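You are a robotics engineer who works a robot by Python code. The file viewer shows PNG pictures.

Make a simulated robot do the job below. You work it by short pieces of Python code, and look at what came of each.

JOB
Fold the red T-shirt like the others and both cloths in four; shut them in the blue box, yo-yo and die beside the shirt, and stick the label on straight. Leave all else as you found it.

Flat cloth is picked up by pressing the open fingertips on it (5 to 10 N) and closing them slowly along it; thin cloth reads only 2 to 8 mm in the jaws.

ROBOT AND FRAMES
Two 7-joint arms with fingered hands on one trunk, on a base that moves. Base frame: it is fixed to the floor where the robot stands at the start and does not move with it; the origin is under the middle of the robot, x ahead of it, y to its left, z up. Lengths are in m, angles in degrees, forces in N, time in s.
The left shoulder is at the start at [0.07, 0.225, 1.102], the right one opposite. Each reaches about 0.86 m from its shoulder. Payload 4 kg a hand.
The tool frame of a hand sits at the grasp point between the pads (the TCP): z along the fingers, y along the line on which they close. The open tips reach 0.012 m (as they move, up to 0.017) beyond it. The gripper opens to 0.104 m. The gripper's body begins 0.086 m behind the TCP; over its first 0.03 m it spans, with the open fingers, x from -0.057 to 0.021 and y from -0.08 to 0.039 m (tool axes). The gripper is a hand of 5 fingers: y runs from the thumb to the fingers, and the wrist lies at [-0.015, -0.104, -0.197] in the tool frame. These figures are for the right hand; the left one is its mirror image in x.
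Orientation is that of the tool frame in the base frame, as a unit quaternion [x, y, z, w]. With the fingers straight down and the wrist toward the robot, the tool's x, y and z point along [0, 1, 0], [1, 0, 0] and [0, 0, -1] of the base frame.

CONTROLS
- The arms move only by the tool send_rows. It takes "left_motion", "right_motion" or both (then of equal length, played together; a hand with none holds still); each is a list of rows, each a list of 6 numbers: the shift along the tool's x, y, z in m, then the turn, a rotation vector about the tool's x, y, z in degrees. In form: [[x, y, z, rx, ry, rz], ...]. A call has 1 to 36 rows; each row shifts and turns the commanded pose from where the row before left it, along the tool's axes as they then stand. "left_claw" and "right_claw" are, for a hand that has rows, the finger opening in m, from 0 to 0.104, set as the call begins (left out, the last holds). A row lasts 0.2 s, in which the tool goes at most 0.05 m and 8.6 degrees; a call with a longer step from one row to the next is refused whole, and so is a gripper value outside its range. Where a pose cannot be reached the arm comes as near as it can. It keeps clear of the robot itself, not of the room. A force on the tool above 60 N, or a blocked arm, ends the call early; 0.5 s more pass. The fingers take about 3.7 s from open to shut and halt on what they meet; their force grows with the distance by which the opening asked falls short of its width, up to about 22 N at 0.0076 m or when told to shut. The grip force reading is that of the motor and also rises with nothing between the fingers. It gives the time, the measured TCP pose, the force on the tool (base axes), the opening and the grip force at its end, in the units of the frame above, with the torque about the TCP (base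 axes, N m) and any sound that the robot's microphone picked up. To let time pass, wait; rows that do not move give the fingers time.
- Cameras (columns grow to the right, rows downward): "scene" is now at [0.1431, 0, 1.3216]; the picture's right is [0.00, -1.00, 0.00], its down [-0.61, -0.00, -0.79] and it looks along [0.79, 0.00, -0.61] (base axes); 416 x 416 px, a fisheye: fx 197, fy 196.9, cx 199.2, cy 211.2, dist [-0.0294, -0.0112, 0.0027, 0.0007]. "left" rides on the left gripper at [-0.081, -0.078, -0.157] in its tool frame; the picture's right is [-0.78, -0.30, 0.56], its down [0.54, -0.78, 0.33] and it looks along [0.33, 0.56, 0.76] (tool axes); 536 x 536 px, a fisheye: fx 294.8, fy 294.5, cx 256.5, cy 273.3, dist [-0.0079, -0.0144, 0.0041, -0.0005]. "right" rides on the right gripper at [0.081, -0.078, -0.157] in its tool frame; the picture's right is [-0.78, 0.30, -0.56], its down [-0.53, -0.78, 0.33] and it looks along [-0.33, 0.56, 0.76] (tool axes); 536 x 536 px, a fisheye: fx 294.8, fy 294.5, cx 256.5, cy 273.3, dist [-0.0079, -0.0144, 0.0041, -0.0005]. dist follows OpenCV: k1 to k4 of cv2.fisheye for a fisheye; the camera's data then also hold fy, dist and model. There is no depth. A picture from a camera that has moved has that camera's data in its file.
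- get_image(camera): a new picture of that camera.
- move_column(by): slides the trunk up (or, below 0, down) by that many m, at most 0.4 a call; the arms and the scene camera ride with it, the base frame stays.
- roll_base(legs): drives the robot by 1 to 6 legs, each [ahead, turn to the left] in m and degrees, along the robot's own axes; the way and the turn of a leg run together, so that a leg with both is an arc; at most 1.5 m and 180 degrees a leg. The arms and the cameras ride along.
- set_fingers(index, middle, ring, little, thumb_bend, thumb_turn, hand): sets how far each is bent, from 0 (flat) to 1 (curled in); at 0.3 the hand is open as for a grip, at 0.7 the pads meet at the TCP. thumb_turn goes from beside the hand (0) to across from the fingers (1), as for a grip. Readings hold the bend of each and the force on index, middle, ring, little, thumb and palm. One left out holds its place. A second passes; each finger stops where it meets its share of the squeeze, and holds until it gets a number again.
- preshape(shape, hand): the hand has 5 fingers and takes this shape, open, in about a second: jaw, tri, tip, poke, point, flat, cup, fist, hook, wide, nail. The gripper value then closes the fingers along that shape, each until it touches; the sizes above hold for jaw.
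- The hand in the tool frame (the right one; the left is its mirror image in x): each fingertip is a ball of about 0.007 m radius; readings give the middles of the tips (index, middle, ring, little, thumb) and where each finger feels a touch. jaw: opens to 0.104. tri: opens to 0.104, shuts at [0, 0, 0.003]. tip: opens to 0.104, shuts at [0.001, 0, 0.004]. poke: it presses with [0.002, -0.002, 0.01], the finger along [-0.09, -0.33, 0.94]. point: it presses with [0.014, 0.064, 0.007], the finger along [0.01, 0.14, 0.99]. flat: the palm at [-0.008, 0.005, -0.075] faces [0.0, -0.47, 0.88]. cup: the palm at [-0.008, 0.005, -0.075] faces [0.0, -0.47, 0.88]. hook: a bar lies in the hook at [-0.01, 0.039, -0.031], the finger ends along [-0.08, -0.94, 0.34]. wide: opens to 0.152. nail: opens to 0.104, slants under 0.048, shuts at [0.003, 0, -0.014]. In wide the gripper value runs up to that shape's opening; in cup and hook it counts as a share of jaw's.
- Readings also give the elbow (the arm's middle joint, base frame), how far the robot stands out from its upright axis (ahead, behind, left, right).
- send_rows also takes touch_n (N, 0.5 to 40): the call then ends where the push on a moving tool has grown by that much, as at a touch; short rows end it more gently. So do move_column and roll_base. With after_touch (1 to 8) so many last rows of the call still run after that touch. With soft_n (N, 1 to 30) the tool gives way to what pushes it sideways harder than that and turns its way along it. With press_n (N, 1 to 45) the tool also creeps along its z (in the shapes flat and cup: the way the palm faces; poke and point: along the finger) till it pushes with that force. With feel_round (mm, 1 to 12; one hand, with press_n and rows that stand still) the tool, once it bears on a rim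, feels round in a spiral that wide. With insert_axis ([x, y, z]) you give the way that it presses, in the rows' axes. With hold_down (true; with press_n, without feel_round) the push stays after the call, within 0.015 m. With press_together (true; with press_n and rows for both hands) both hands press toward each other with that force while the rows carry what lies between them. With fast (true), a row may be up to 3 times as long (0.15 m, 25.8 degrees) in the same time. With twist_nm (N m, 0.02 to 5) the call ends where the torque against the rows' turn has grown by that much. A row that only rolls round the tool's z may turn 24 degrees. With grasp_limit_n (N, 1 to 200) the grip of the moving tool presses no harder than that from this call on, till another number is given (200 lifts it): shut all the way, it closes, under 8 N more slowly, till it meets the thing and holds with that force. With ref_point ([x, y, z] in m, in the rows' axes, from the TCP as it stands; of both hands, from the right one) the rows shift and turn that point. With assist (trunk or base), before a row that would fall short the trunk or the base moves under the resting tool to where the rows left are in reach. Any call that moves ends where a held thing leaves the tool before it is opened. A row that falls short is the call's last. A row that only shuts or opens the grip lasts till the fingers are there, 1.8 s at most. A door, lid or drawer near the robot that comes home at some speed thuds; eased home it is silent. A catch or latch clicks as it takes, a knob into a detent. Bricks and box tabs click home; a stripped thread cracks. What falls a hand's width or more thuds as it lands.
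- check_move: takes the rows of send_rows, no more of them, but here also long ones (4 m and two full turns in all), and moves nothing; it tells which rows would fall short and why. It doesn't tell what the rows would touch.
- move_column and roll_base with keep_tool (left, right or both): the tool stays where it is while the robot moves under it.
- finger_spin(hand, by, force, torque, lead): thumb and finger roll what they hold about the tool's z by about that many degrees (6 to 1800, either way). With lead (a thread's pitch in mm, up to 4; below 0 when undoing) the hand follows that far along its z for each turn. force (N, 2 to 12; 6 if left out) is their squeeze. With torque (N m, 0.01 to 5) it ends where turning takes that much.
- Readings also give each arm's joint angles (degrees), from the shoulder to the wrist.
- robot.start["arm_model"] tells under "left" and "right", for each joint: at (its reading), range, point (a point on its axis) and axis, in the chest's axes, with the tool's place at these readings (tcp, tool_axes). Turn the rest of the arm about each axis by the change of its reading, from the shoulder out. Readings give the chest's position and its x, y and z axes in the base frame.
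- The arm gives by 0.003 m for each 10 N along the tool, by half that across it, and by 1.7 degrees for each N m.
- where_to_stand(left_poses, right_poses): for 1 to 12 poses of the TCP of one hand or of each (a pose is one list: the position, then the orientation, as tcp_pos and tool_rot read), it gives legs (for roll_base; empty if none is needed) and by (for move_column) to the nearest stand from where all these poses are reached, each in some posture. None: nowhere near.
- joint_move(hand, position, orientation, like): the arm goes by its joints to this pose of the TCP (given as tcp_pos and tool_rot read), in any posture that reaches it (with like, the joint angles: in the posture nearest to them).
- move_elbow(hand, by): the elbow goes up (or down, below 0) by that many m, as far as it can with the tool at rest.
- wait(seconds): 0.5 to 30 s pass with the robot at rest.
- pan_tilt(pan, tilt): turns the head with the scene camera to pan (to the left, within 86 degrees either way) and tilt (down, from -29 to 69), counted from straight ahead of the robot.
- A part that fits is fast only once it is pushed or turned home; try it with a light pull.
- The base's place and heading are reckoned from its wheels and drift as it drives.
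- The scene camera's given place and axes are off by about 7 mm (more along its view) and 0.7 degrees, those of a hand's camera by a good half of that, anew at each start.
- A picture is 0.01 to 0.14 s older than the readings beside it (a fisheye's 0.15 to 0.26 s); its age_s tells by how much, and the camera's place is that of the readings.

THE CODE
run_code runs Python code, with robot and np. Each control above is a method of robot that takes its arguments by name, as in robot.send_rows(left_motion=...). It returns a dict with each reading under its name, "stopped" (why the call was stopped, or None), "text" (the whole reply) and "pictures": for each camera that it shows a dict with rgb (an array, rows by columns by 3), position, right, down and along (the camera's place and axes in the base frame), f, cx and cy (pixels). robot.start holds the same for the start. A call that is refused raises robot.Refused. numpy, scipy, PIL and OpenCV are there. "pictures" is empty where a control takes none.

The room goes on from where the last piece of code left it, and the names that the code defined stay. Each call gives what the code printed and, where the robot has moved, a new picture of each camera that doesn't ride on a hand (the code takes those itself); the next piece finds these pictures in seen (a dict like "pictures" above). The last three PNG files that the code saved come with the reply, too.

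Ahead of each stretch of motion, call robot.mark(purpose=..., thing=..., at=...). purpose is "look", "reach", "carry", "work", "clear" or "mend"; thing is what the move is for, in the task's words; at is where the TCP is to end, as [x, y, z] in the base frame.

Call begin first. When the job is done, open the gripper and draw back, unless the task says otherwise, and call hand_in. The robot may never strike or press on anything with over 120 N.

Request:
begin()

```text
The code runs in /workdir/runs/start0.
time_s: 0.0
left_tcp_pos: [0.5499, 0.269, 0.9352]
left_tool_rot: [0.706, 0.708, 0.0, 0.0]
left_contact_force: [0.0, 0.0, 0.0]
left_moment: [0.0, 0.0, 0.0]
left_grip_width: 0.1038
left_grip_force: 0.0
left_shape: jaw
left_bend: [0.3, 0.3, 0.3, 0.3, 0.3, 0.97]
left_finger forces: [0.0, 0.0, 0.0, 0.1, 0.0, 0.0]
left_fingertips: [[-0.0054, 0.0587, 0.0026], [0.011, 0.0592, 0.004], [0.0281, 0.0598, 0.0003], [0.043, 0.0573, -0.0196], [-0.0001, -0.0593, 0.002]]
left_joint angles: [47.8, 46.3, -27.9, 114.3, 46.1, -97.3, 36.7]
left_elbow: [0.256, 0.457, 0.958]
right_tcp_pos: [0.4115, -0.2224, 1.0063]
right_tool_rot: [0.707, 0.707, -0.001, -0.001]
right_contact_force: [0.0, 0.0, 0.0]
right_moment: [0.0, 0.0, 0.0]
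right_grip_width: 0.1038
right_grip_force: 0.1
right_shape: jaw
right_bend: [0.3, 0.3, 0.3, 0.3, 0.3, 0.97]
right_finger forces: [0.0, 0.0, 0.0, 0.0, 0.0, 0.0]
right_fingertips: [[0.006, 0.057, 0.003], [-0.0107, 0.0589, 0.0039], [-0.0281, 0.0589, -0.0005], [-0.0427, 0.0576, -0.0192], [0.0001, -0.0592, 0.0022]]
right_joint angles: [67.8, 58.2, -38.8, 139.8, 69.3, -108.0, 65.1]
right_elbow: [0.247, -0.499, 1.047]
trunk travel left (down, up): [-0.597, 0.343]
robot x, y, heading: [0.0048, 0.0018, -0.1]
stands out: [0.63, 0.27, 0.54, 0.57]
chest position: [0.0002, -0.0, 1.1022]
chest axes: [[1.0, 0.0, -0.0002], [0.0, 1.0, 0.0], [0.0002, 0.0, 1.0]]
head pan, tilt: [0.0, 37.9]
at 0 s; pictures: scene
```

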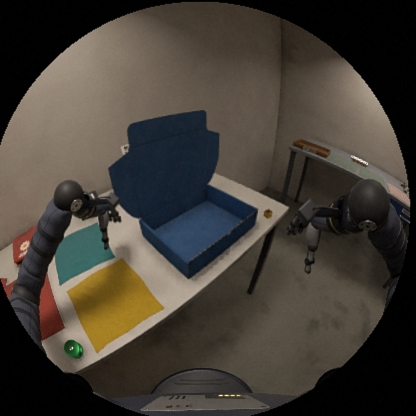

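```python
import cv2, json, os
from PIL import Image
print(robot.start.keys())
print({k:v for k,v in robot.start['pictures']['scene'].items() if k!='rgb'})
print(robot.start['arm_model'])
def save(p,name,scale=2):
    im=p['rgb'] if isinstance(p,dict) else p
    im=cv2.resize(im,None,fx=scale,fy=scale,interpolation=cv2.INTER_CUBIC)
    Image.fromarray(im).save(name)
r=robot.get_image(camera='scene'); S0=r['pictures']['scene']; save(S0,'s.png',2.5)
r=robot.get_image(camera='left'); L0=r['pictures']['left']; save(L0,'l.png',2)
r=robot.get_image(camera='right'); R0=r['pictures']['right']; save(R0,'r.png',2)
print(r.keys()); print(r['text'])
print({k:v for k,v in R0.items() if k!='rgb'})
print([m for m in dir(robot) if not m.startswith('_')])
```

```text
dict_keys(['stopped', 'text', 'time_s', 'left_tcp_pos', 'left_tool_rot', 'left_contact_force', 'left_moment', 'left_grip_width', 'left_grip_force', 'left_shape', 'left_bend', 'left_finger forces', 'left_fingertips', 'left_joint angles', 'left_elbow', 'right_tcp_pos', 'right_tool_rot', 'right_contact_force', 'right_moment', 'right_grip_width', 'right_grip_force', 'right_shape', 'right_bend', 'right_finger forces', 'right_fingertips', 'right_joint angles', 'right_elbow', 'trunk travel left (down, up)', 'robot x, y, heading', 'stands out', 'chest position', 'chest axes', 'head pan, tilt', 'pictures', 'arm_model'])
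{'position': array([0.1431, 0.    , 1.3216]), 'right': array([ 2.e-04, -1.e+00,  0.e+00]), 'down': array([-6.138e-01, -2.000e-04, -7.894e-01]), 'along': array([ 7.894e-01,  2.000e-04, -6.138e-01]), 'f': 197.0, 'cx': 199.2, 'cy': 211.2, 'fy': 196.9, 'dist': array([-0.0294, -0.0112,  0.0027,  0.0007]), 'model': 'fisheye', 'age_s': 0.234}
{'left': {'at': [47.79, 46.27, -27.89, 114.29, 46.13, -97.33, 36.71], 'range': [[-66.0, 170.0], [-23.0, 147.0], [-147.0, 147.0], [2.0, 144.0], [-164.0, 164.0], [-115.0, 115.0], [-172.0, 172.0]], 'point': [[0.0698, 0.155, 0.0001], [0.0698, 0.225, 0.0001], [0.1205, 0.2965, -0.0459], [0.2557, 0.457, -0.1446], [0.3274, 0.4088, -0.0919], [0.4452, 0.284, 0.0305], [0.4783, 0.284, -0.0134]], 'axis': [[0.0, -1.0, 0.0], [0.6718, 0.0, 0.7408], [-0.5121, -0.7226, 0.4644], [0.1589, -0.611, -0.7755], [-0.5588, 0.592, -0.5808], [-0.4767, -0.8024, -0.3592], [-0.6018, 0.0, 0.7987]], 'slides': [False, False, False, False, False, False, False], 'tcp': [0.5496, 0.2689, -0.1667], 'tool_axes': [[-0.0009, 1.0, -0.0007], [1.0, 0.0009, 0.0], [0.0, -0.0007, -1.0]]}, 'right': {'at': [67.81, 58.16, -38.76, 139.81, 69.33, -108.04, 65.07], 'range': [[-66.0, 170.0], [-23.0, 147.0], [-147.0, 147.0], [2.0, 144.0], [-164.0, 164.0], [-115.0, 115.0], [-172.0, 172.0]], 'point': [[0.0698, -0.155, 0.0001], [0.0698, -0.225, 0.0001], [0.1182, -0.3091, -0.0196], [0.2468, -0.4987, -0.0552], [0.2785, -0.4191, -0.0014], [0.3068, -0.2374, 0.1016], [0.3399, -0.2374, 0.0577]], 'axis': [[0.0, -1.0, 0.0], [-0.3776, 0.0, -0.926], [0.4886, -0.8495, -0.1992], [-0.3771, -0.4114, 0.8298], [0.1345, 0.8621, 0.4886], [0.7243, -0.4221, 0.5453], [0.6014, -0.0003, -0.799]], 'slides': [False, False, False, False, False, False, False], 'tcp': [0.4112, -0.2224, -0.0957], 'tool_axes': [[0.0007, 1.0, 0.0002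], [1.0, -0.0007, -0.0006], [-0.0006, 0.0002, -1.0]]}}
dict_keys(['stopped', 'text', 'taken', 'pictures'])
taken
{'position': array([ 0.3342, -0.142 ,  1.1634]), 'right': array([ 0.2964, -0.7767,  0.5558]), 'down': array([-0.7771, -0.5344, -0.3324]), 'along': array([ 0.5552, -0.3333, -0.762 ]), 'f': 294.8, 'cx': 256.5, 'cy': 273.3, 'fy': 294.5, 'dist': array([-0.0079, -0.0144,  0.0041, -0.0005]), 'model': 'fisheye', 'age_s': 0.183}
['Refused', 'start']
at 0 s; pictures: s.png, l.png, r.png
```

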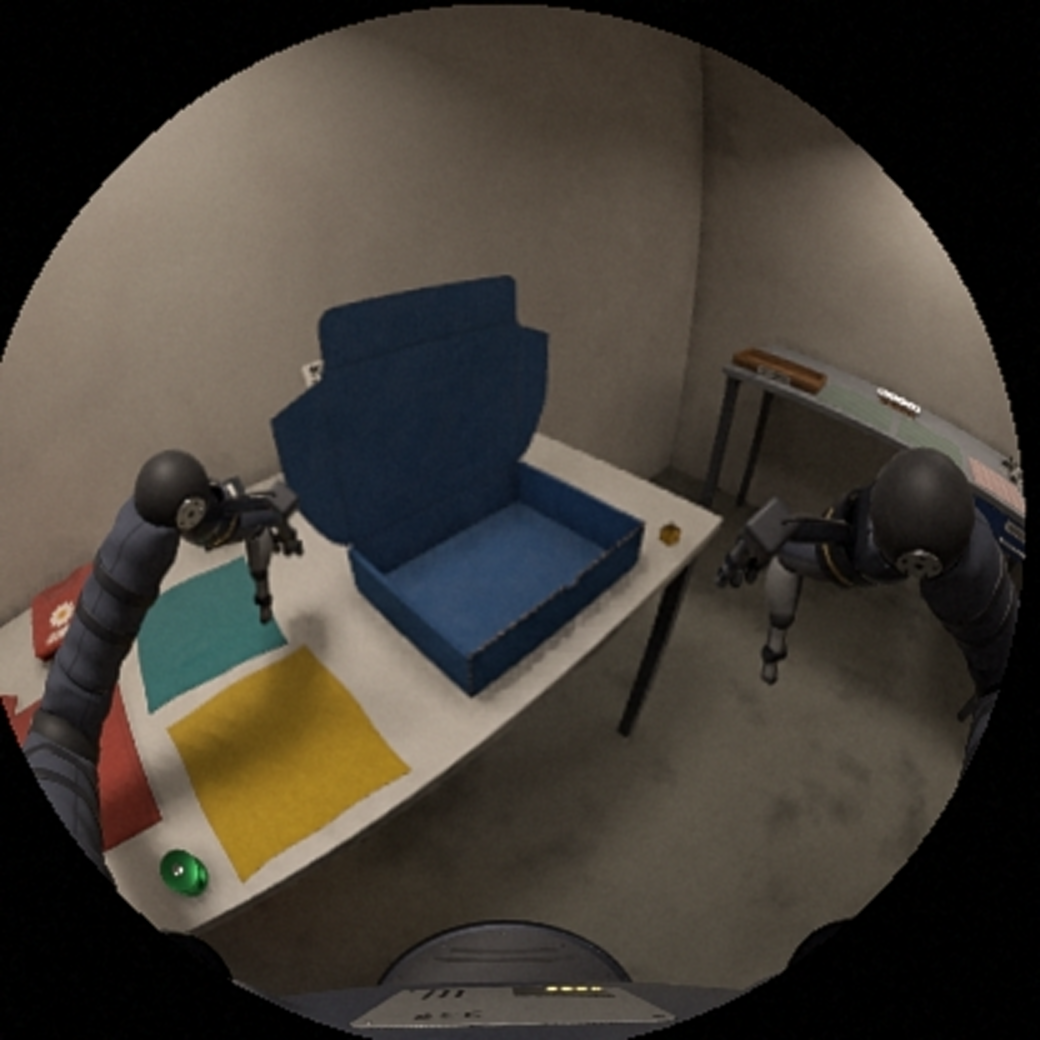

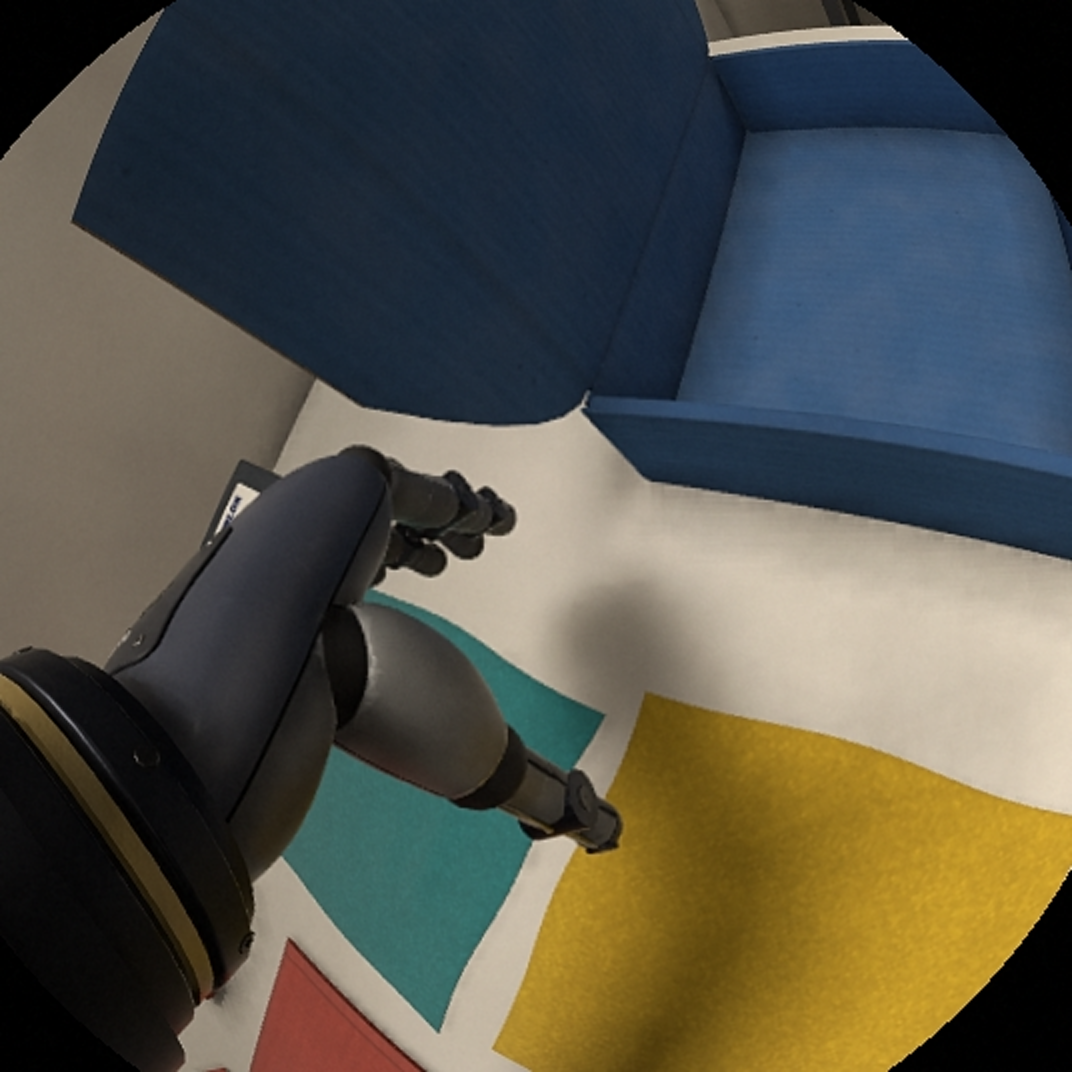

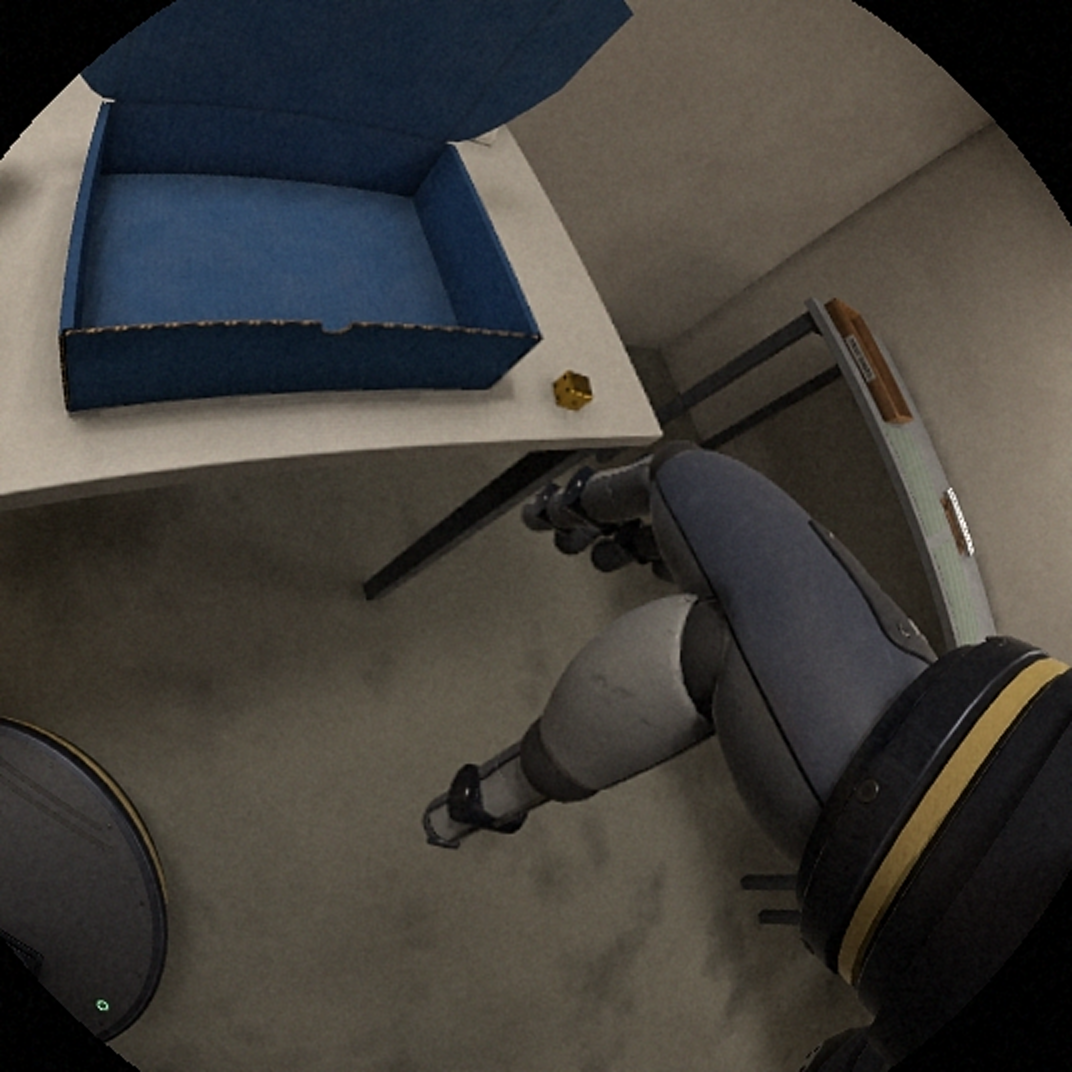

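```python
from scipy.spatial.transform import Rotation as Rot
def ray(p,u,v):
    x=(u-p['cx'])/p['f']; y=(v-p['cy'])/p['fy']
    td=np.hypot(x,y); k=p['dist']; t=td
    for _ in range(20):
        t=t-(t*(1+k[0]*t**2+k[1]*t**4+k[2]*t**6+k[3]*t**8)-td)/(1+3*k[0]*t**2+5*k[1]*t**4+7*k[2]*t**6+9*k[3]*t**8)
    s=np.sin(t)/td if td>1e-9 else 1
    d=x*s*p['right']+y*s*p['down']+np.cos(t)*p['along']
    return d/np.linalg.norm(d)
def proj(p,P):
    P=np.asarray(P,float); d=P-p['position']
    x=d@p['right']; y=d@p['down']; z=d@p['along']
    r=np.hypot(x,y); t=np.arctan2(r,z); k=p['dist']
    td=t*(1+k[0]*t**2+k[1]*t**4+k[2]*t**6+k[3]*t**8)
    s=td/np.maximum(r,1e-9)
    return np.stack([p['cx']+p['f']*x*s,p['cy']+p['fy']*y*s],-1)
def onz(p,u,v,z):
    d=ray(p,u,v); return p['position']+d*(z-p['position'][2])/d[2]
def tri(obs):
    A=np.zeros((3,3)); b=np.zeros(3)
    for p,u,v in obs:
        d=ray(p,u,v); M=np.eye(3)-np.outer(d,d); A+=M; b+=M@p['position']
    X=np.linalg.solve(A,b)
    return X,[np.round(proj(p,X)-[u,v],1) for p,u,v in obs]
np.set_printoptions(precision=4,suppress=True,linewidth=160)
def sc(u,v,s): return ((u+.5)/s-.5,(v+.5)/s-.5)
print('die',tri([(S0,*sc(670,534,2.5)),(R0,*sc(572,390,2))]))
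print('table corner',tri([(S0,*sc(722,519,2.5)),(R0,*sc(662,434,2))]))
print('box FL bottom',tri([(S0,*sc(472,697,2.5)),(R0,*sc(70,411,2))]))
print('box FL top',tri([(S0,*sc(470,657,2.5)),(R0,*sc(63,332,2))]))
print('box FR top',tri([(S0,*sc(644,523,2.5)),(R0,*sc(541,337,2))]))
print('yellow',tri([(S0,*sc(304,645,2.5)),(L0,*sc(646,692,2))]))
print('yellow',tri([(S0,*sc(167,729,2.5)),(L0,*sc(493,1047,2))]))
print('teal',tri([(S0,*sc(149,713,2.5)),(L0,*sc(441,1033,2))]))
robot.mark(purpose='look',thing='table',at=[0.55,0.269,0.935])
r=robot.pan_tilt(pan=60,tilt=38)
print(r['text'])
r=robot.get_image(camera='scene'); S1=r['pictures']['scene']; save(S1,'s.png',2.5)
```

```text
die (array([ 0.7395, -0.277 ,  0.8495]), [array([ 0.1, -0.4]), array([-0.8,  0.7])])
table corner (array([ 0.7151, -0.3498,  0.8966]), [array([ 0. , -0.1]), array([-0.2,  0. ])])
box FL bottom (array([0.4844, 0.0354, 0.7917]), [array([-0.5, -1.1]), array([-0.5,  2.9])])
box FL top (array([0.4819, 0.0335, 0.8811]), [array([-0.4, -1.4]), array([-1.1,  3.6])])
box FR top (array([ 0.7111, -0.217 ,  0.8933]), [array([ 0.1, -0.5]), array([-1. ,  0.8])])
yellow (array([0.5624, 0.2822, 0.7809]), [array([ 0.6, -0.1]), array([-1.4,  1.6])])
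yellow (array([0.3804, 0.4603, 0.7843]), [array([0.1, 0.1]), array([-0.4,  0.1])])
teal (array([0.3957, 0.4991, 0.789 ]), [array([0.5, 0.4]), array([-1.7,  0.3])])
time_s: 1.7
left_tcp_pos: [0.5499, 0.269, 0.9352]
left_tool_rot: [0.706, 0.708, 0.0, 0.0]
left_contact_force: [-0.2, 0.1, 0.0]
left_moment: [0.0, -0.03, -0.02]
left_grip_width: 0.1038
left_grip_force: 0.0
left_shape: jaw
left_bend: [0.3, 0.3, 0.3, 0.3, 0.3, 0.97]
left_finger forces: [0.0, 0.0, 0.0, 0.0, 0.1, 0.0]
left_fingertips: [[-0.0054, 0.0587, 0.0026], [0.011, 0.0592, 0.004], [0.0281, 0.0598, 0.0003], [0.043, 0.0573, -0.0196], [-0.0001, -0.0593, 0.002]]
left_joint angles: [47.8, 46.3, -27.9, 114.3, 46.1, -97.3, 36.7]
left_elbow: [0.256, 0.457, 0.958]
right_tcp_pos: [0.4115, -0.2224, 1.0063]
right_tool_rot: [0.707, 0.707, -0.001, -0.001]
right_contact_force: [0.0, 0.0, 0.0]
right_moment: [0.0, 0.01, -0.01]
right_grip_width: 0.1038
right_grip_force: 0.0
right_shape: jaw
right_bend: [0.3, 0.3, 0.3, 0.3, 0.3, 0.97]
right_finger forces: [0.0, 0.1, 0.1, 0.0, 0.0, 0.1]
right_fingertips: [[0.006, 0.057, 0.003], [-0.0107, 0.0589, 0.0039], [-0.0281, 0.0589, -0.0005], [-0.0427, 0.0576, -0.0192], [0.0001, -0.0592, 0.0022]]
right_joint angles: [67.8, 58.2, -38.8, 139.8, 69.3, -108.0, 65.1]
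right_elbow: [0.247, -0.499, 1.047]
trunk travel left (down, up): [-0.597, 0.343]
robot x, y, heading: [0.0048, 0.0018, -0.1]
stands out: [0.63, 0.27, 0.54, 0.57]
chest position: [0.0002, -0.0, 1.1022]
chest axes: [[1.0, 0.0, -0.0001], [0.0, 1.0, 0.0], [0.0001, 0.0, 1.0]]
head pan, tilt: [60.0, 38.0]
at 2 s; pictures: scene, s.png
```

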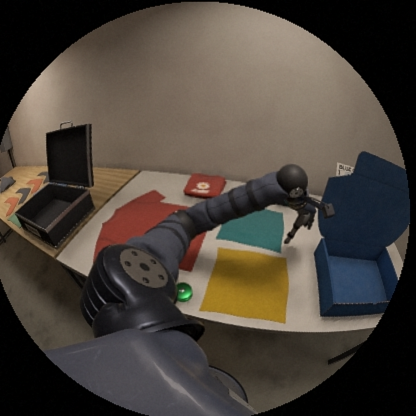

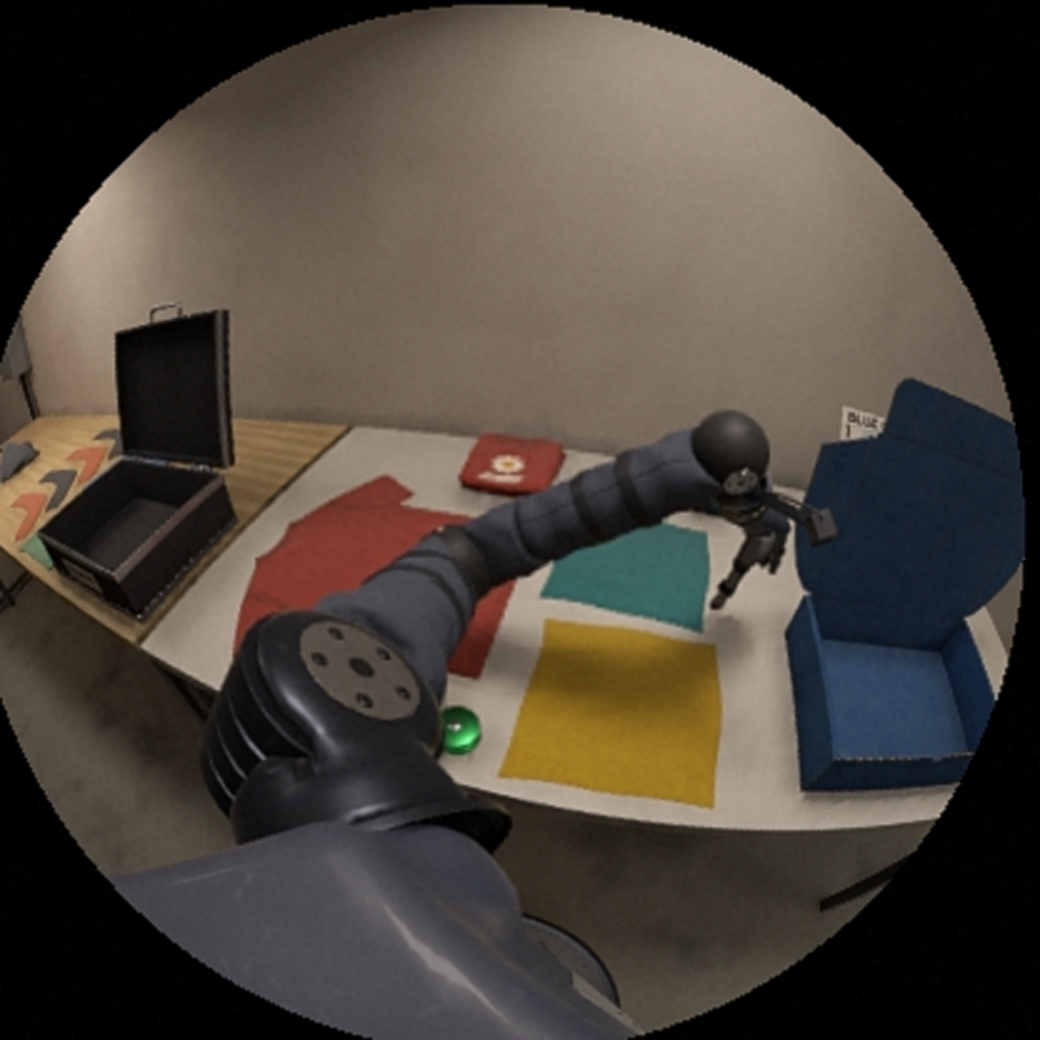

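```python
def topview(p,z,c,ang,w,h,res=0.001,grid=0.1,name=None,tf=None):
    # c center, ang = direction (deg) of 'up' in the picture; returns image
    a=np.radians(ang); up=np.array([np.cos(a),np.sin(a),0]); rt=np.array([np.sin(a),-np.cos(a),0])
    W=int(w/res);H=int(h/res)
    uu,vv=np.meshgrid((np.arange(W)-W/2)*res,(H/2-np.arange(H))*res)
    P=np.array([c[0],c[1],z])+uu[...,None]*rt+vv[...,None]*up
    m=proj(p,P).astype(np.float32)
    im=cv2.remap(p['rgb'],m[...,0],m[...,1],cv2.INTER_CUBIC)
    if name: Image.fromarray(im).save(name)
    return im
zt=0.785
for nm,p,pts in [('edge0',S0,[(190,930),(400,800),(600,625),(722,519)]),('edge1',S1,[(141,645),(520,805),(750,828),(960,818),(351,427),(790,488)])]:
    print(nm,[onz(p,*sc(u,v,2.5),zt) for u,v in pts])
a=topview(S0,zt,(0.45,0.45),47,2.0,1.2,0.002)
b=topview(S1,zt,(0.45,0.45),47,2.0,1.2,0.002)
Image.fromarray(np.vstack([a,b])).save('t.png')
```

```text
edge0 [array([0.1096, 0.3416, 0.785 ]), array([0.336 , 0.1111, 0.785 ]), array([ 0.6054, -0.147 ,  0.785 ]), array([ 0.8647, -0.4412,  0.785 ])]
edge1 [array([-0.2268,  0.6999,  0.785 ]), array([0.2117, 0.233 , 0.785 ]), array([0.4103, 0.0428, 0.785 ]), array([ 0.6772, -0.2445,  0.785 ]), array([0.3222, 1.2345, 0.785 ]), array([1.1047, 0.4698, 0.785 ])]
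at 2 s; pictures: t.png
```

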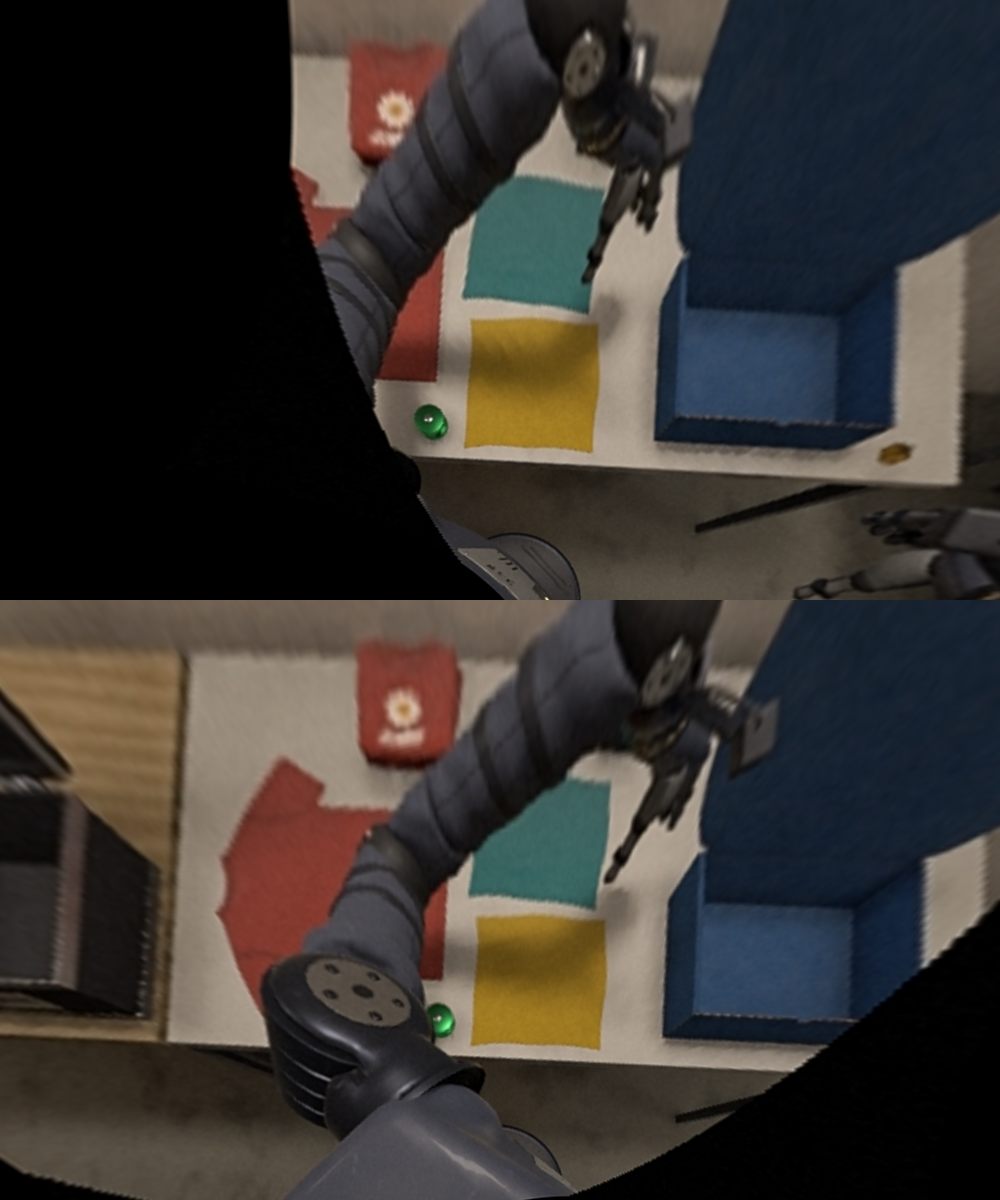

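```python
TA=44.0
def T2B(P):
    a=np.radians(TA); P=np.asarray(P,float)
    return np.stack([P[...,0]*np.cos(a)-P[...,1]*np.sin(a),P[...,0]*np.sin(a)+P[...,1]*np.cos(a),P[...,2]],-1)
def B2T(P):
    a=-np.radians(TA); P=np.asarray(P,float)
    return np.stack([P[...,0]*np.cos(a)-P[...,1]*np.sin(a),P[...,0]*np.sin(a)+P[...,1]*np.cos(a),P[...,2]],-1)
def tv(p,z,x0,x1,y0,y1,res=0.001,grid=0.05,name=None,pts=None,gain=1.0):
    # top view in table axes: up=+X, left=+Y
    xs=np.arange(x1,x0,-res); ys=np.arange(y1,y0,-res)
    YY,XX=np.meshgrid(ys,xs)
    P=T2B(np.stack([XX,YY,np.full_like(XX,z)],-1))
    m=proj(p,P).astype(np.float32)
    im=cv2.remap(p['rgb'],m[...,0],m[...,1],cv2.INTER_CUBIC)
    if gain!=1: im=np.clip(im.astype(float)*gain,0,255).astype(np.uint8)
    if grid:
        ov=im.copy()
        for x in np.arange(np.ceil(x0/grid-1e-6)*grid,x1,grid):
            v=int(round((x1-x)/res)); cv2.line(ov,(0,v),(im.shape[1],v),(255,255,255),1)
        for y in np.arange(np.ceil(y0/grid-1e-6)*grid,y1,grid):
            u=int(round((y1-y)/res)); cv2.line(ov,(u,0),(u,im.shape[0]),(255,255,255),1)
        im=cv2.addWeighted(im,0.78,ov,0.22,0)
        for x in np.arange(np.ceil(x0/grid-1e-6)*grid,x1,grid):
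            v=int(round((x1-x)/res)); cv2.putText(im,'%.2f'%x,(2,v+4),0,0.4,(0,255,255),1)
        for y in np.arange(np.ceil(y0/grid-1e-6)*grid,y1,grid):
            u=int(round((y1-y)/res)); cv2.putText(im,'%.2f'%y,(u-16,12),0,0.4,(0,255,255),1)
    if pts is not None:
        for q in pts: cv2.circle(im,(int((y1-q[1])/res),int((x1-q[0])/res)),4,(0,255,0),1)
    if name: Image.fromarray(im).save(name)
    return im
for nm,(u,v) in dict(caseFR=(138,617),caseBR=(238,522),tabFL=(141,645),tabBL=(351,427),caseFL=(52,570)).items():
    print(nm,B2T(onz(S1,*sc(u,v,2.5),zt)))
print('lid tip L',B2T(tri([(S0,*sc(272,417,2.5)),(L0,*sc(72,220,2))])[0]))
print('lid R',B2T(tri([(S0,*sc(549,333,2.5)),(R0,*sc(633,14,2))])[0]))
print('hinge L',B2T(tri([(S0,*sc(349,545,2.5)),(L0,*sc(585,405,2)),(R0,*sc(103,102,2))])[0]))
tv(S1,zt,0.1,1.25,-0.8,1.1,0.0016,0.1,'t.png')
```

```text
caseFR [0.3678 0.7199 0.785 ]
caseBR [0.661  0.6921 0.785 ]
tabFL [0.323 0.661 0.785]
tabBL [1.0893 0.6642 0.785 ]
caseFL [0.3536 1.1241 0.785 ]
lid tip L [ 0.6408 -0.248   1.106 ]
lid R [ 0.6277 -0.7246  1.1074]
hinge L [ 0.6351 -0.3112  0.8812]
at 2 s; pictures: t.png
```

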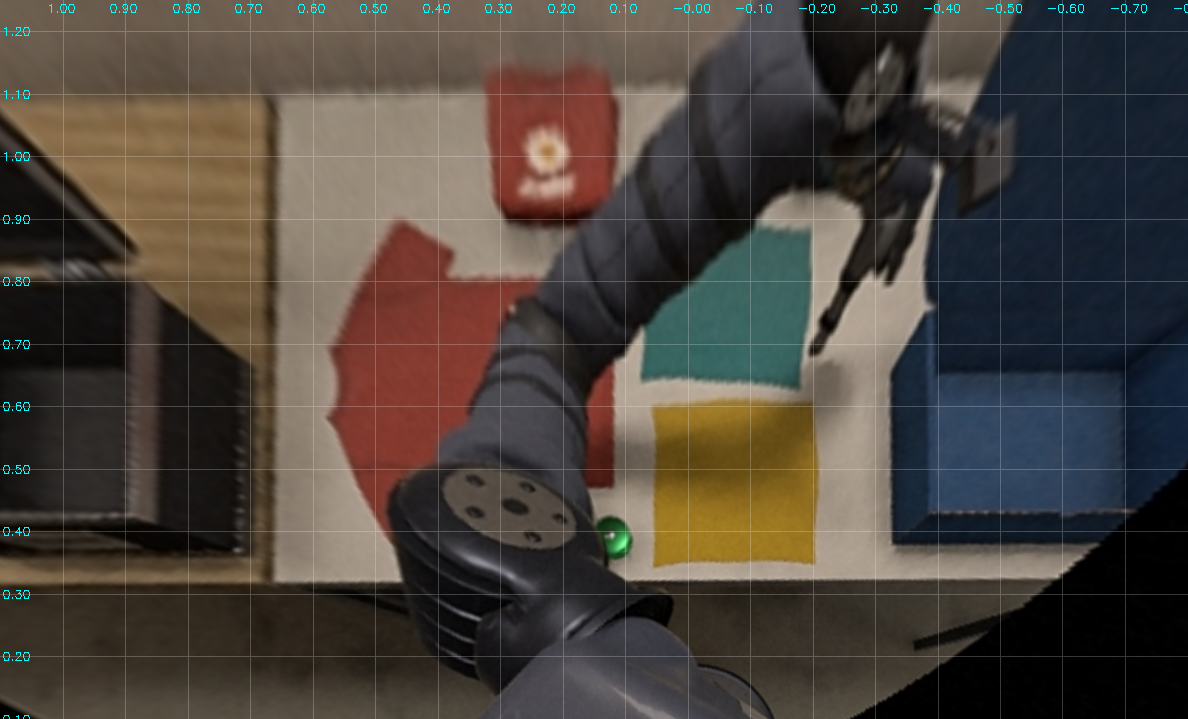

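```python
from scipy.optimize import least_squares
from scipy.spatial.transform import Slerp
AM=robot.start['arm_model']
ST=dict(robot.start)
def upd(r):
    for k,v in r.items():
        if k not in('pictures',): ST[k]=v
    return r
upd(robot.wait(seconds=0.5)) if False else None
def fk(h,q,pts=False):
    m=AM[h]; R=np.eye(3); t=np.zeros(3); P=[]
    for i in range(7):
        p=np.array(m['point'][i]); a=np.array(m['axis'][i]); a=a/np.linalg.norm(a)
        P.append(R@p+t)
        Ri=Rot.from_rotvec(a*np.radians(q[i]-m['at'][i])).as_matrix()
        t=t+R@(p-Ri@p); R=R@Ri
    tcp=R@np.array(m['tcp'])+t; Rt=R@np.array(m['tool_axes']).T
    return (tcp,Rt,np.array(P)) if pts else (tcp,Rt)
def ik(h,p,R,q0=None,w=0.002):
    rg=np.array(AM[h]['range']); mid=rg.mean(1); half=(rg[:,1]-rg[:,0])/2
    if q0 is None: q0=np.array([40,40,-20,100,40,-80,30.])
    q0=np.clip(q0,rg[:,0]+2.1,rg[:,1]-2.1)
    def f(q):
        t,Rt=fk(h,q)
        return np.r_[(t-p),0.2*Rot.from_matrix(Rt@R.T).as_rotvec(),w*((q-mid)/half)**3]
    s=least_squares(f,q0,bounds=(rg[:,0]+2,rg[:,1]-2),x_scale=50)
    e=f(s.x); return s.x,np.linalg.norm(e[:3]),np.degrees(np.linalg.norm(e[3:6])/0.2)
RD=np.array([[0,1,0],[1,0,0],[0,0,-1.]]).T
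def Rz(a): return Rot.from_euler('z',a,degrees=True).as_matrix()
def Ry(a): return Rot.from_euler('y',a,degrees=True).as_matrix()
def Rx(a): return Rot.from_euler('x',a,degrees=True).as_matrix()
def ori(yaw=0,pitch=0,roll=0):
    # yaw: heading of tool y (thumb->fingers); pitch>0: fingers point forward (along heading); roll>0: fingers point to the left
    return Rz(yaw)@Ry(-pitch)@Rx(roll)@RD
print(ori(0,20)[:,2],ori(0,0,20)[:,2])
for bx in (0.08,0.13):
  for cz in (1.10,1.2,1.28):
    print('base X',bx,'chest z',cz)
    for h,X,Y,yaw in [('left',0.87,0.44,0),('left',0.58,0.44,0),('left',0.40,0.44,0),('left',0.40,0.44,-45),('left',0.40,0.44,-90),('right',0.79,0.14,0),('right',0.48,0.14,0),('right',0.48,0.14,90)]:
        q,e,a=ik(h,np.array([X-bx,Y-0.30,0.79-cz]),ori(yaw))
        print('  ',h,X,Y,yaw,np.round(q),round(e,3),round(a,1))
```

```text
[ 0.342   0.     -0.9397] [ 0.      0.342  -0.9397]
base X 0.08 chest z 1.1
   left 0.87 0.44 0 [ 74.   7. -68.  29.  50. -51.  26.] 0.0 0.0
   left 0.58 0.44 0 [ 66.  46. -84. 121.  34. -79.  78.] 0.0 0.0
   left 0.4 0.44 0 [  78.   40. -110.  142.   34.  -95.  107.] 0.033 7.2
   left 0.4 0.44 -45 [  9.  52. -31. 142.  47. -74.  13.] 0.016 4.1
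   left 0.4 0.44 -90 [ 43.  65. -63. 134.  83. -58. -31.] 0.0 0.0
   right 0.79 0.14 0 [ 67.  27. -70.  69.  43. -63.  45.] 0.0 0.0
   right 0.48 0.14 0 [ 59.  55. -85. 140.  26. -87.  86.] 0.0 0.0
   right 0.48 0.14 90 [ 49.  60. -63. 118.  93. -62. -43.] 0.0 0.0
base X 0.08 chest z 1.2
   left 0.87 0.44 0 [ 69.  -3. -58.   7.  44. -35.  17.] 0.009 1.9
   left 0.58 0.44 0 [ 40.  41. -69. 111.  17. -74.  69.] 0.0 0.0
   left 0.4 0.44 0 [-14.  30. -37. 138. -13. -82.  47.] 0.0 0.0
   left 0.4 0.44 -45 [ 13.  60. -58. 135.  24. -52.  27.] 0.0 0.0
   left 0.4 0.44 -90 [ 26.  58. -60. 123.  73. -53. -41.] 0.0 0.0
   right 0.79 0.14 0 [ 56.  21. -64.  58.  34. -53.  41.] 0.0 0.0
   right 0.48 0.14 0 [ 20.  47. -59. 129.   6. -80.  68.] 0.0 0.0
   right 0.48 0.14 90 [ 35.  54. -60. 108.  85. -58. -52.] 0.0 0.0
base X 0.08 chest z 1.28
   left 0.87 0.44 0 [ 60.  -4. -39.   7.  22. -25.  19.] 0.033 5.3
   left 0.58 0.44 0 [ 22.  32. -55. 100.   6. -65.  58.] 0.0 0.0
   left 0.4 0.44 0 [ -8.  37. -49. 124. -16. -71.  63.] 0.0 0.0
   left 0.4 0.44 -45 [  6.  54. -59. 122.  17. -42.  24.] 0.0 0.0
   left 0.4 0.44 -90 [ 17.  52. -58. 111.  70. -49. -51.] 0.0 0.0
   right 0.79 0.14 0 [ 53.  14. -64.  42.  32. -41.  38.] 0.0 0.0
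   right 0.48 0.14 0 [  4.  38. -48. 116.  -4. -68.  59.] 0.0 0.0
   right 0.48 0.14 90 [ 26.  47. -56.  97.  81. -55. -62.] 0.0 0.0
base X 0.13 chest z 1.1
   left 0.87 0.44 0 [ 69.  19. -70.  57.  44. -60.  41.] 0.0 0.0
   left 0.58 0.44 0 [ 65.  48. -87. 130.  30. -84.  84.] 0.0 0.0
   left 0.4 0.44 0 [  94.   15. -129.  142.   47.  -94.  137.] 0.052 12.9
   left 0.4 0.44 -45 [ -4.  46. -19. 142.  53. -77.   3.] 0.039 10.5
   left 0.4 0.44 -90 [ 31.  68. -55. 142.  77. -58. -27.] 0.001 0.4
   right 0.79 0.14 0 [ 66.  34. -74.  84.  41. -67.  54.] 0.0 0.0
   right 0.48 0.14 0 [  80.   50. -110.  142.   31.  -85.  101.] 0.022 4.5
   right 0.48 0.14 90 [ 44.  65. -61. 128.  89. -59. -38.] 0.0 0.0
base X 0.13 chest z 1.2
   left 0.87 0.44 0 [ 61.  13. -67.  44.  37. -49.  38.] 0.0 0.0
   left 0.58 0.44 0 [ 33.  43. -67. 120.  12. -78.  71.] 0.0 0.0
   left 0.4 0.44 0 [-23.  32. -40. 142. -21. -80.  50.] 0.003 0.2
   left 0.4 0.44 -45 [  6.  63. -61. 141.  12. -52.  34.] 0.0 0.0
   left 0.4 0.44 -90 [ 19.  62. -59. 131.  66. -50. -36.] 0.0 0.0
   right 0.79 0.14 0 [ 52.  28. -64.  75.  29. -59.  49.] 0.0 0.0
   right 0.48 0.14 0 [ -0.  42. -45. 135.  -3. -82.  59.] 0.0 0.0
   right 0.48 0.14 90 [ 28.  59. -59. 118.  80. -54. -48.] 0.0 0.0
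base X 0.13 chest z 1.28
   left 0.87 0.44 0 [ 60.  -1. -65.  13.  43. -31.  24.] 0.0 0.1
   left 0.58 0.44 0 [ 12.  33. -50. 108.  -0. -68.  57.] 0.0 0.0
   left 0.4 0.44 0 [-13.  41. -55. 128. -24. -72.  70.] 0.0 0.0
   left 0.4 0.44 -45 [  2.  57. -63. 127.   5. -42.  33.] 0.0 0.0
   left 0.4 0.44 -90 [ 11.  56. -59. 118.  64. -45. -46.] 0.0 0.0
   right 0.79 0.14 0 [ 45.  22. -61.  62.  23. -49.  46.] 0.0 0.0
   right 0.48 0.14 0 [ -3.  40. -49. 122. -10. -68.  63.] 0.0 0.0
   right 0.48 0.14 90 [ 20.  52. -56. 106.  77. -51. -57.] 0.0 0.0
at 2 s; pictures: none, as the robot has not moved
```

```python
RT=lambda: Rz(TA)
def pose(h):  # in table axes
    return B2T(np.array(ST[h+'_tcp_pos'])), RT().T@Rot.from_quat(ST[h+'_tool_rot']).as_matrix()
def torows(p0,R0,poses):
    rows=[];p,R=p0,R0
    for p1,R1 in poses:
        rows.append([float(x) for x in np.r_[R.T@(p1-p),np.degrees(Rot.from_matrix(R.T@R1).as_rotvec())]]); p,R=p1,R1
    return rows
def densify(p0,R0,wps,rnd=0.03):
    P=[np.array(p0,float)];Rs=[R0]
    for w in wps:
        P.append(np.array(w[0],float)); Rs.append(Rs[-1] if w[1] is None else w[1])
    sl=Slerp(np.arange(len(P)),Rot.from_matrix(np.array(Rs))); P=np.array(P)
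    L=np.linalg.norm(np.diff(P,axis=0),axis=1)
    us=[];pp=[]
    for i in range(len(P)-1):
        for s in np.linspace(0,1,60,endpoint=False):
            u=i+s; q=P[i]+(P[i+1]-P[i])*s
            for j in (i,i+1):   # round the corners
                if 0<j<len(P)-1 and rnd>0 and L[j-1]>1e-6 and L[j]>1e-6:
                    r=min(rnd,L[j-1]/2,L[j]/2); d=(s*L[i] if j==i else -(1-s)*L[i])
                    if abs(d)<r:
                        t=(d+r)/(2*r); a=P[j]-(P[j]-P[j-1])/L[j-1]*r; b=P[j]+(P[j+1]-P[j])/L[j]*r
                        q=(1-t)**2*a+2*t*(1-t)*P[j]+t*t*b
            us.append(u);pp.append(q)
    us.append(len(P)-1);pp.append(P[-1])
    return np.array(us),np.array(pp),sl
def plan(wl,step=0.035,ang=7.0,rnd=0.03,ease=True,sync=False,n=None):
    D={}
    for h,w in wl.items():
        p0,R0=pose(h); us,pp,sl=densify(p0,R0,w,rnd); rr=sl(us)
        c=np.maximum(np.linalg.norm(np.diff(pp,axis=0),axis=1)/step,np.degrees((rr[:-1].inv()*rr[1:]).magnitude())/ang)+1e-9
        D[h]=[p0,R0,us,pp,sl,c]
    if sync:
        c=np.max([d[5] for d in D.values()],axis=0)
        for d in D.values(): d[5]=c
    tot=max(d[5].sum() for d in D.values())
    N=n or max(1,int(np.ceil(tot))+(2 if ease and tot>1.5 else 0))
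    wts=np.ones(N)
    if ease and N>=4: wts[0]=wts[-1]=0.45
    fr=np.cumsum(wts)/wts.sum()
    out={};ps={}
    for h,(p0,R0,us,pp,sl,c) in D.items():
        cs=np.r_[0,np.cumsum(c)]/c.sum()
        u=np.clip(np.interp(fr,cs,us),0,us[-1])
        poses=[(np.array([np.interp(x,us,pp[:,k]) for k in range(3)]),sl([x]).as_matrix()[0]) for x in u]
        out[h]=torows(p0,R0,poses); ps[h]=poses
    return out,ps
def brief(r=None):
    if r is not None and r.get('stopped'): print('STOPPED',r['stopped'])
    if r is not None:
        for ln in r['text'].split('\n'):
            k=ln.split(':')[0]
            if k not in robot.start and ln.strip(): print(' >',ln)
    for h in('left','right'):
        p,R=pose(h)
        print(h[0],p,'z',np.round(R[:,2],2),'y',np.round(R[:,1],2),'F',np.round(B2T(np.array(ST[h+'_contact_force'],float)),1),'w',ST[h+'_grip_width'],'gf',ST[h+'_grip_force'],'ff',ST[h+'_finger forces'],'q',np.round(ST[h+'_joint angles']).astype(int))
    print('t',ST['time_s'],'chest',B2T(np.array(ST['chest position'])),'hd',round(ST['robot x, y, heading'][2]-TA,1))
def go(left=None,right=None,lc=None,rc=None,step=0.035,ang=7.0,rnd=0.03,ease=True,sync=False,n=None,check=False,quiet=False,tail=0,**kw):
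    wl={h:w for h,w in(('left',left),('right',right)) if w is not None}
    rows,ps=plan(wl,step,ang,rnd,ease,sync,n)
    for h in rows: rows[h]+= [[0.]*6]*tail
    N=len(next(iter(rows.values())))
    if check:
        if N>36:
            rows,ps=plan(wl,step,ang,rnd,False,sync,36)
        r=robot.check_move(**{h+'_motion':v for h,v in rows.items()}); print(N,'rows:',r['text']); return r
    for i in range(0,N,36):
        a={h+'_motion':v[i:i+36] for h,v in rows.items()}
        if i==0:
            if lc is not None: a['left_claw']=lc
            if rc is not None: a['right_claw']=rc
        r=upd(robot.send_rows(**a,**kw))
        if r['stopped']: break
    if not quiet: brief(r)
    return r
def mark(purpose,thing,at): robot.mark(purpose=purpose,thing=thing,at=[float(x) for x in T2B(np.array(at,float))])
def snap(c): return robot.get_image(camera=c)['pictures'][c]
mark('reach','red T-shirt',[0.53,0.55,1.1])
upd(robot.move_column(by=0.12)); brief()
go(left=[(B2T([0.42,0.25,1.12]),None)])
print(robot.pan_tilt(pan=0,tilt=52)['stopped'])
r=upd(robot.roll_base(legs=[[0,114.5],[0.33,0],[0,-70.5]])); brief(r)
S2=snap('scene'); save(S2,'s.png',2.5)
tv(S2,zt,0.25,1.15,-0.3,0.8,0.001,0.05,'t.png')
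```

```text
l [ 0.5824 -0.1888  1.0543] z [-0.  0. -1.] y [ 0.72 -0.69 -0.  ] F [-0.3  0.6 -0.6] w 0.1038 gf 0.1 ff [0.0, 0.0, 0.1, 0.0, 0.0, 0.1] q [ 48  46 -28 114  46 -97  37]
r [ 0.1415 -0.4458  1.1251] z [-0.  0. -1.] y [ 0.72 -0.69 -0.  ] F [0.3 0.5 0.3] w 0.1038 gf 0.0 ff [0.0, 0.0, 0.0, 0.0, 0.1, 0.0] q [  68   58  -39  140   69 -108   65]
t 3.7 chest [ 0.0004 -0.0003  1.2227] hd -44.1
 > left joints allow a turn about the tool's z of: [230.0, -120.0]
l [ 0.476  -0.1109  1.1201] z [ 0. -0. -1.] y [ 0.72 -0.69  0.  ] F [ 1.8 -0.9 -0.4] w 0.1038 gf 0.1 ff [0.0, 0.0, 0.0, 0.0, 0.0, 0.1] q [  61   64  -33  138   69 -104   59]
r [ 0.1414 -0.4459  1.1261] z [-0.  0. -1.] y [ 0.72 -0.69 -0.  ] F [-1.  -0.2 -0.1] w 0.1038 gf 0.0 ff [0.0, 0.0, 0.0, 0.1, 0.1, 0.0] q [  68   58  -39  140   69 -108   65]
t 5.5 chest [ 0.0001 -0.0002  1.2218] hd -44.1
None
l [0.5305 0.5478 1.1199] z [ 0. -0. -1.] y [ 1.   -0.01  0.  ] F [1.  1.7 0. ] w 0.1038 gf 0.0 ff [0.0, 0.0, 0.0, 0.0, 0.0, 0.0] q [  61   63  -33  138   69 -104   59]
r [0.5188 0.0751 1.1262] z [-0. -0. -1.] y [ 1.   -0.01 -0.  ] F [-0.6  0.1  0. ] w 0.1038 gf 0.0 ff [0.0, 0.0, 0.1, 0.1, 0.0, 0.1] q [  68   58  -39  140   69 -108   65]
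t 17.3 chest [0.1093 0.3006 1.2219] hd -0.4
at 17 s; pictures: scene, s.png, t.png
```

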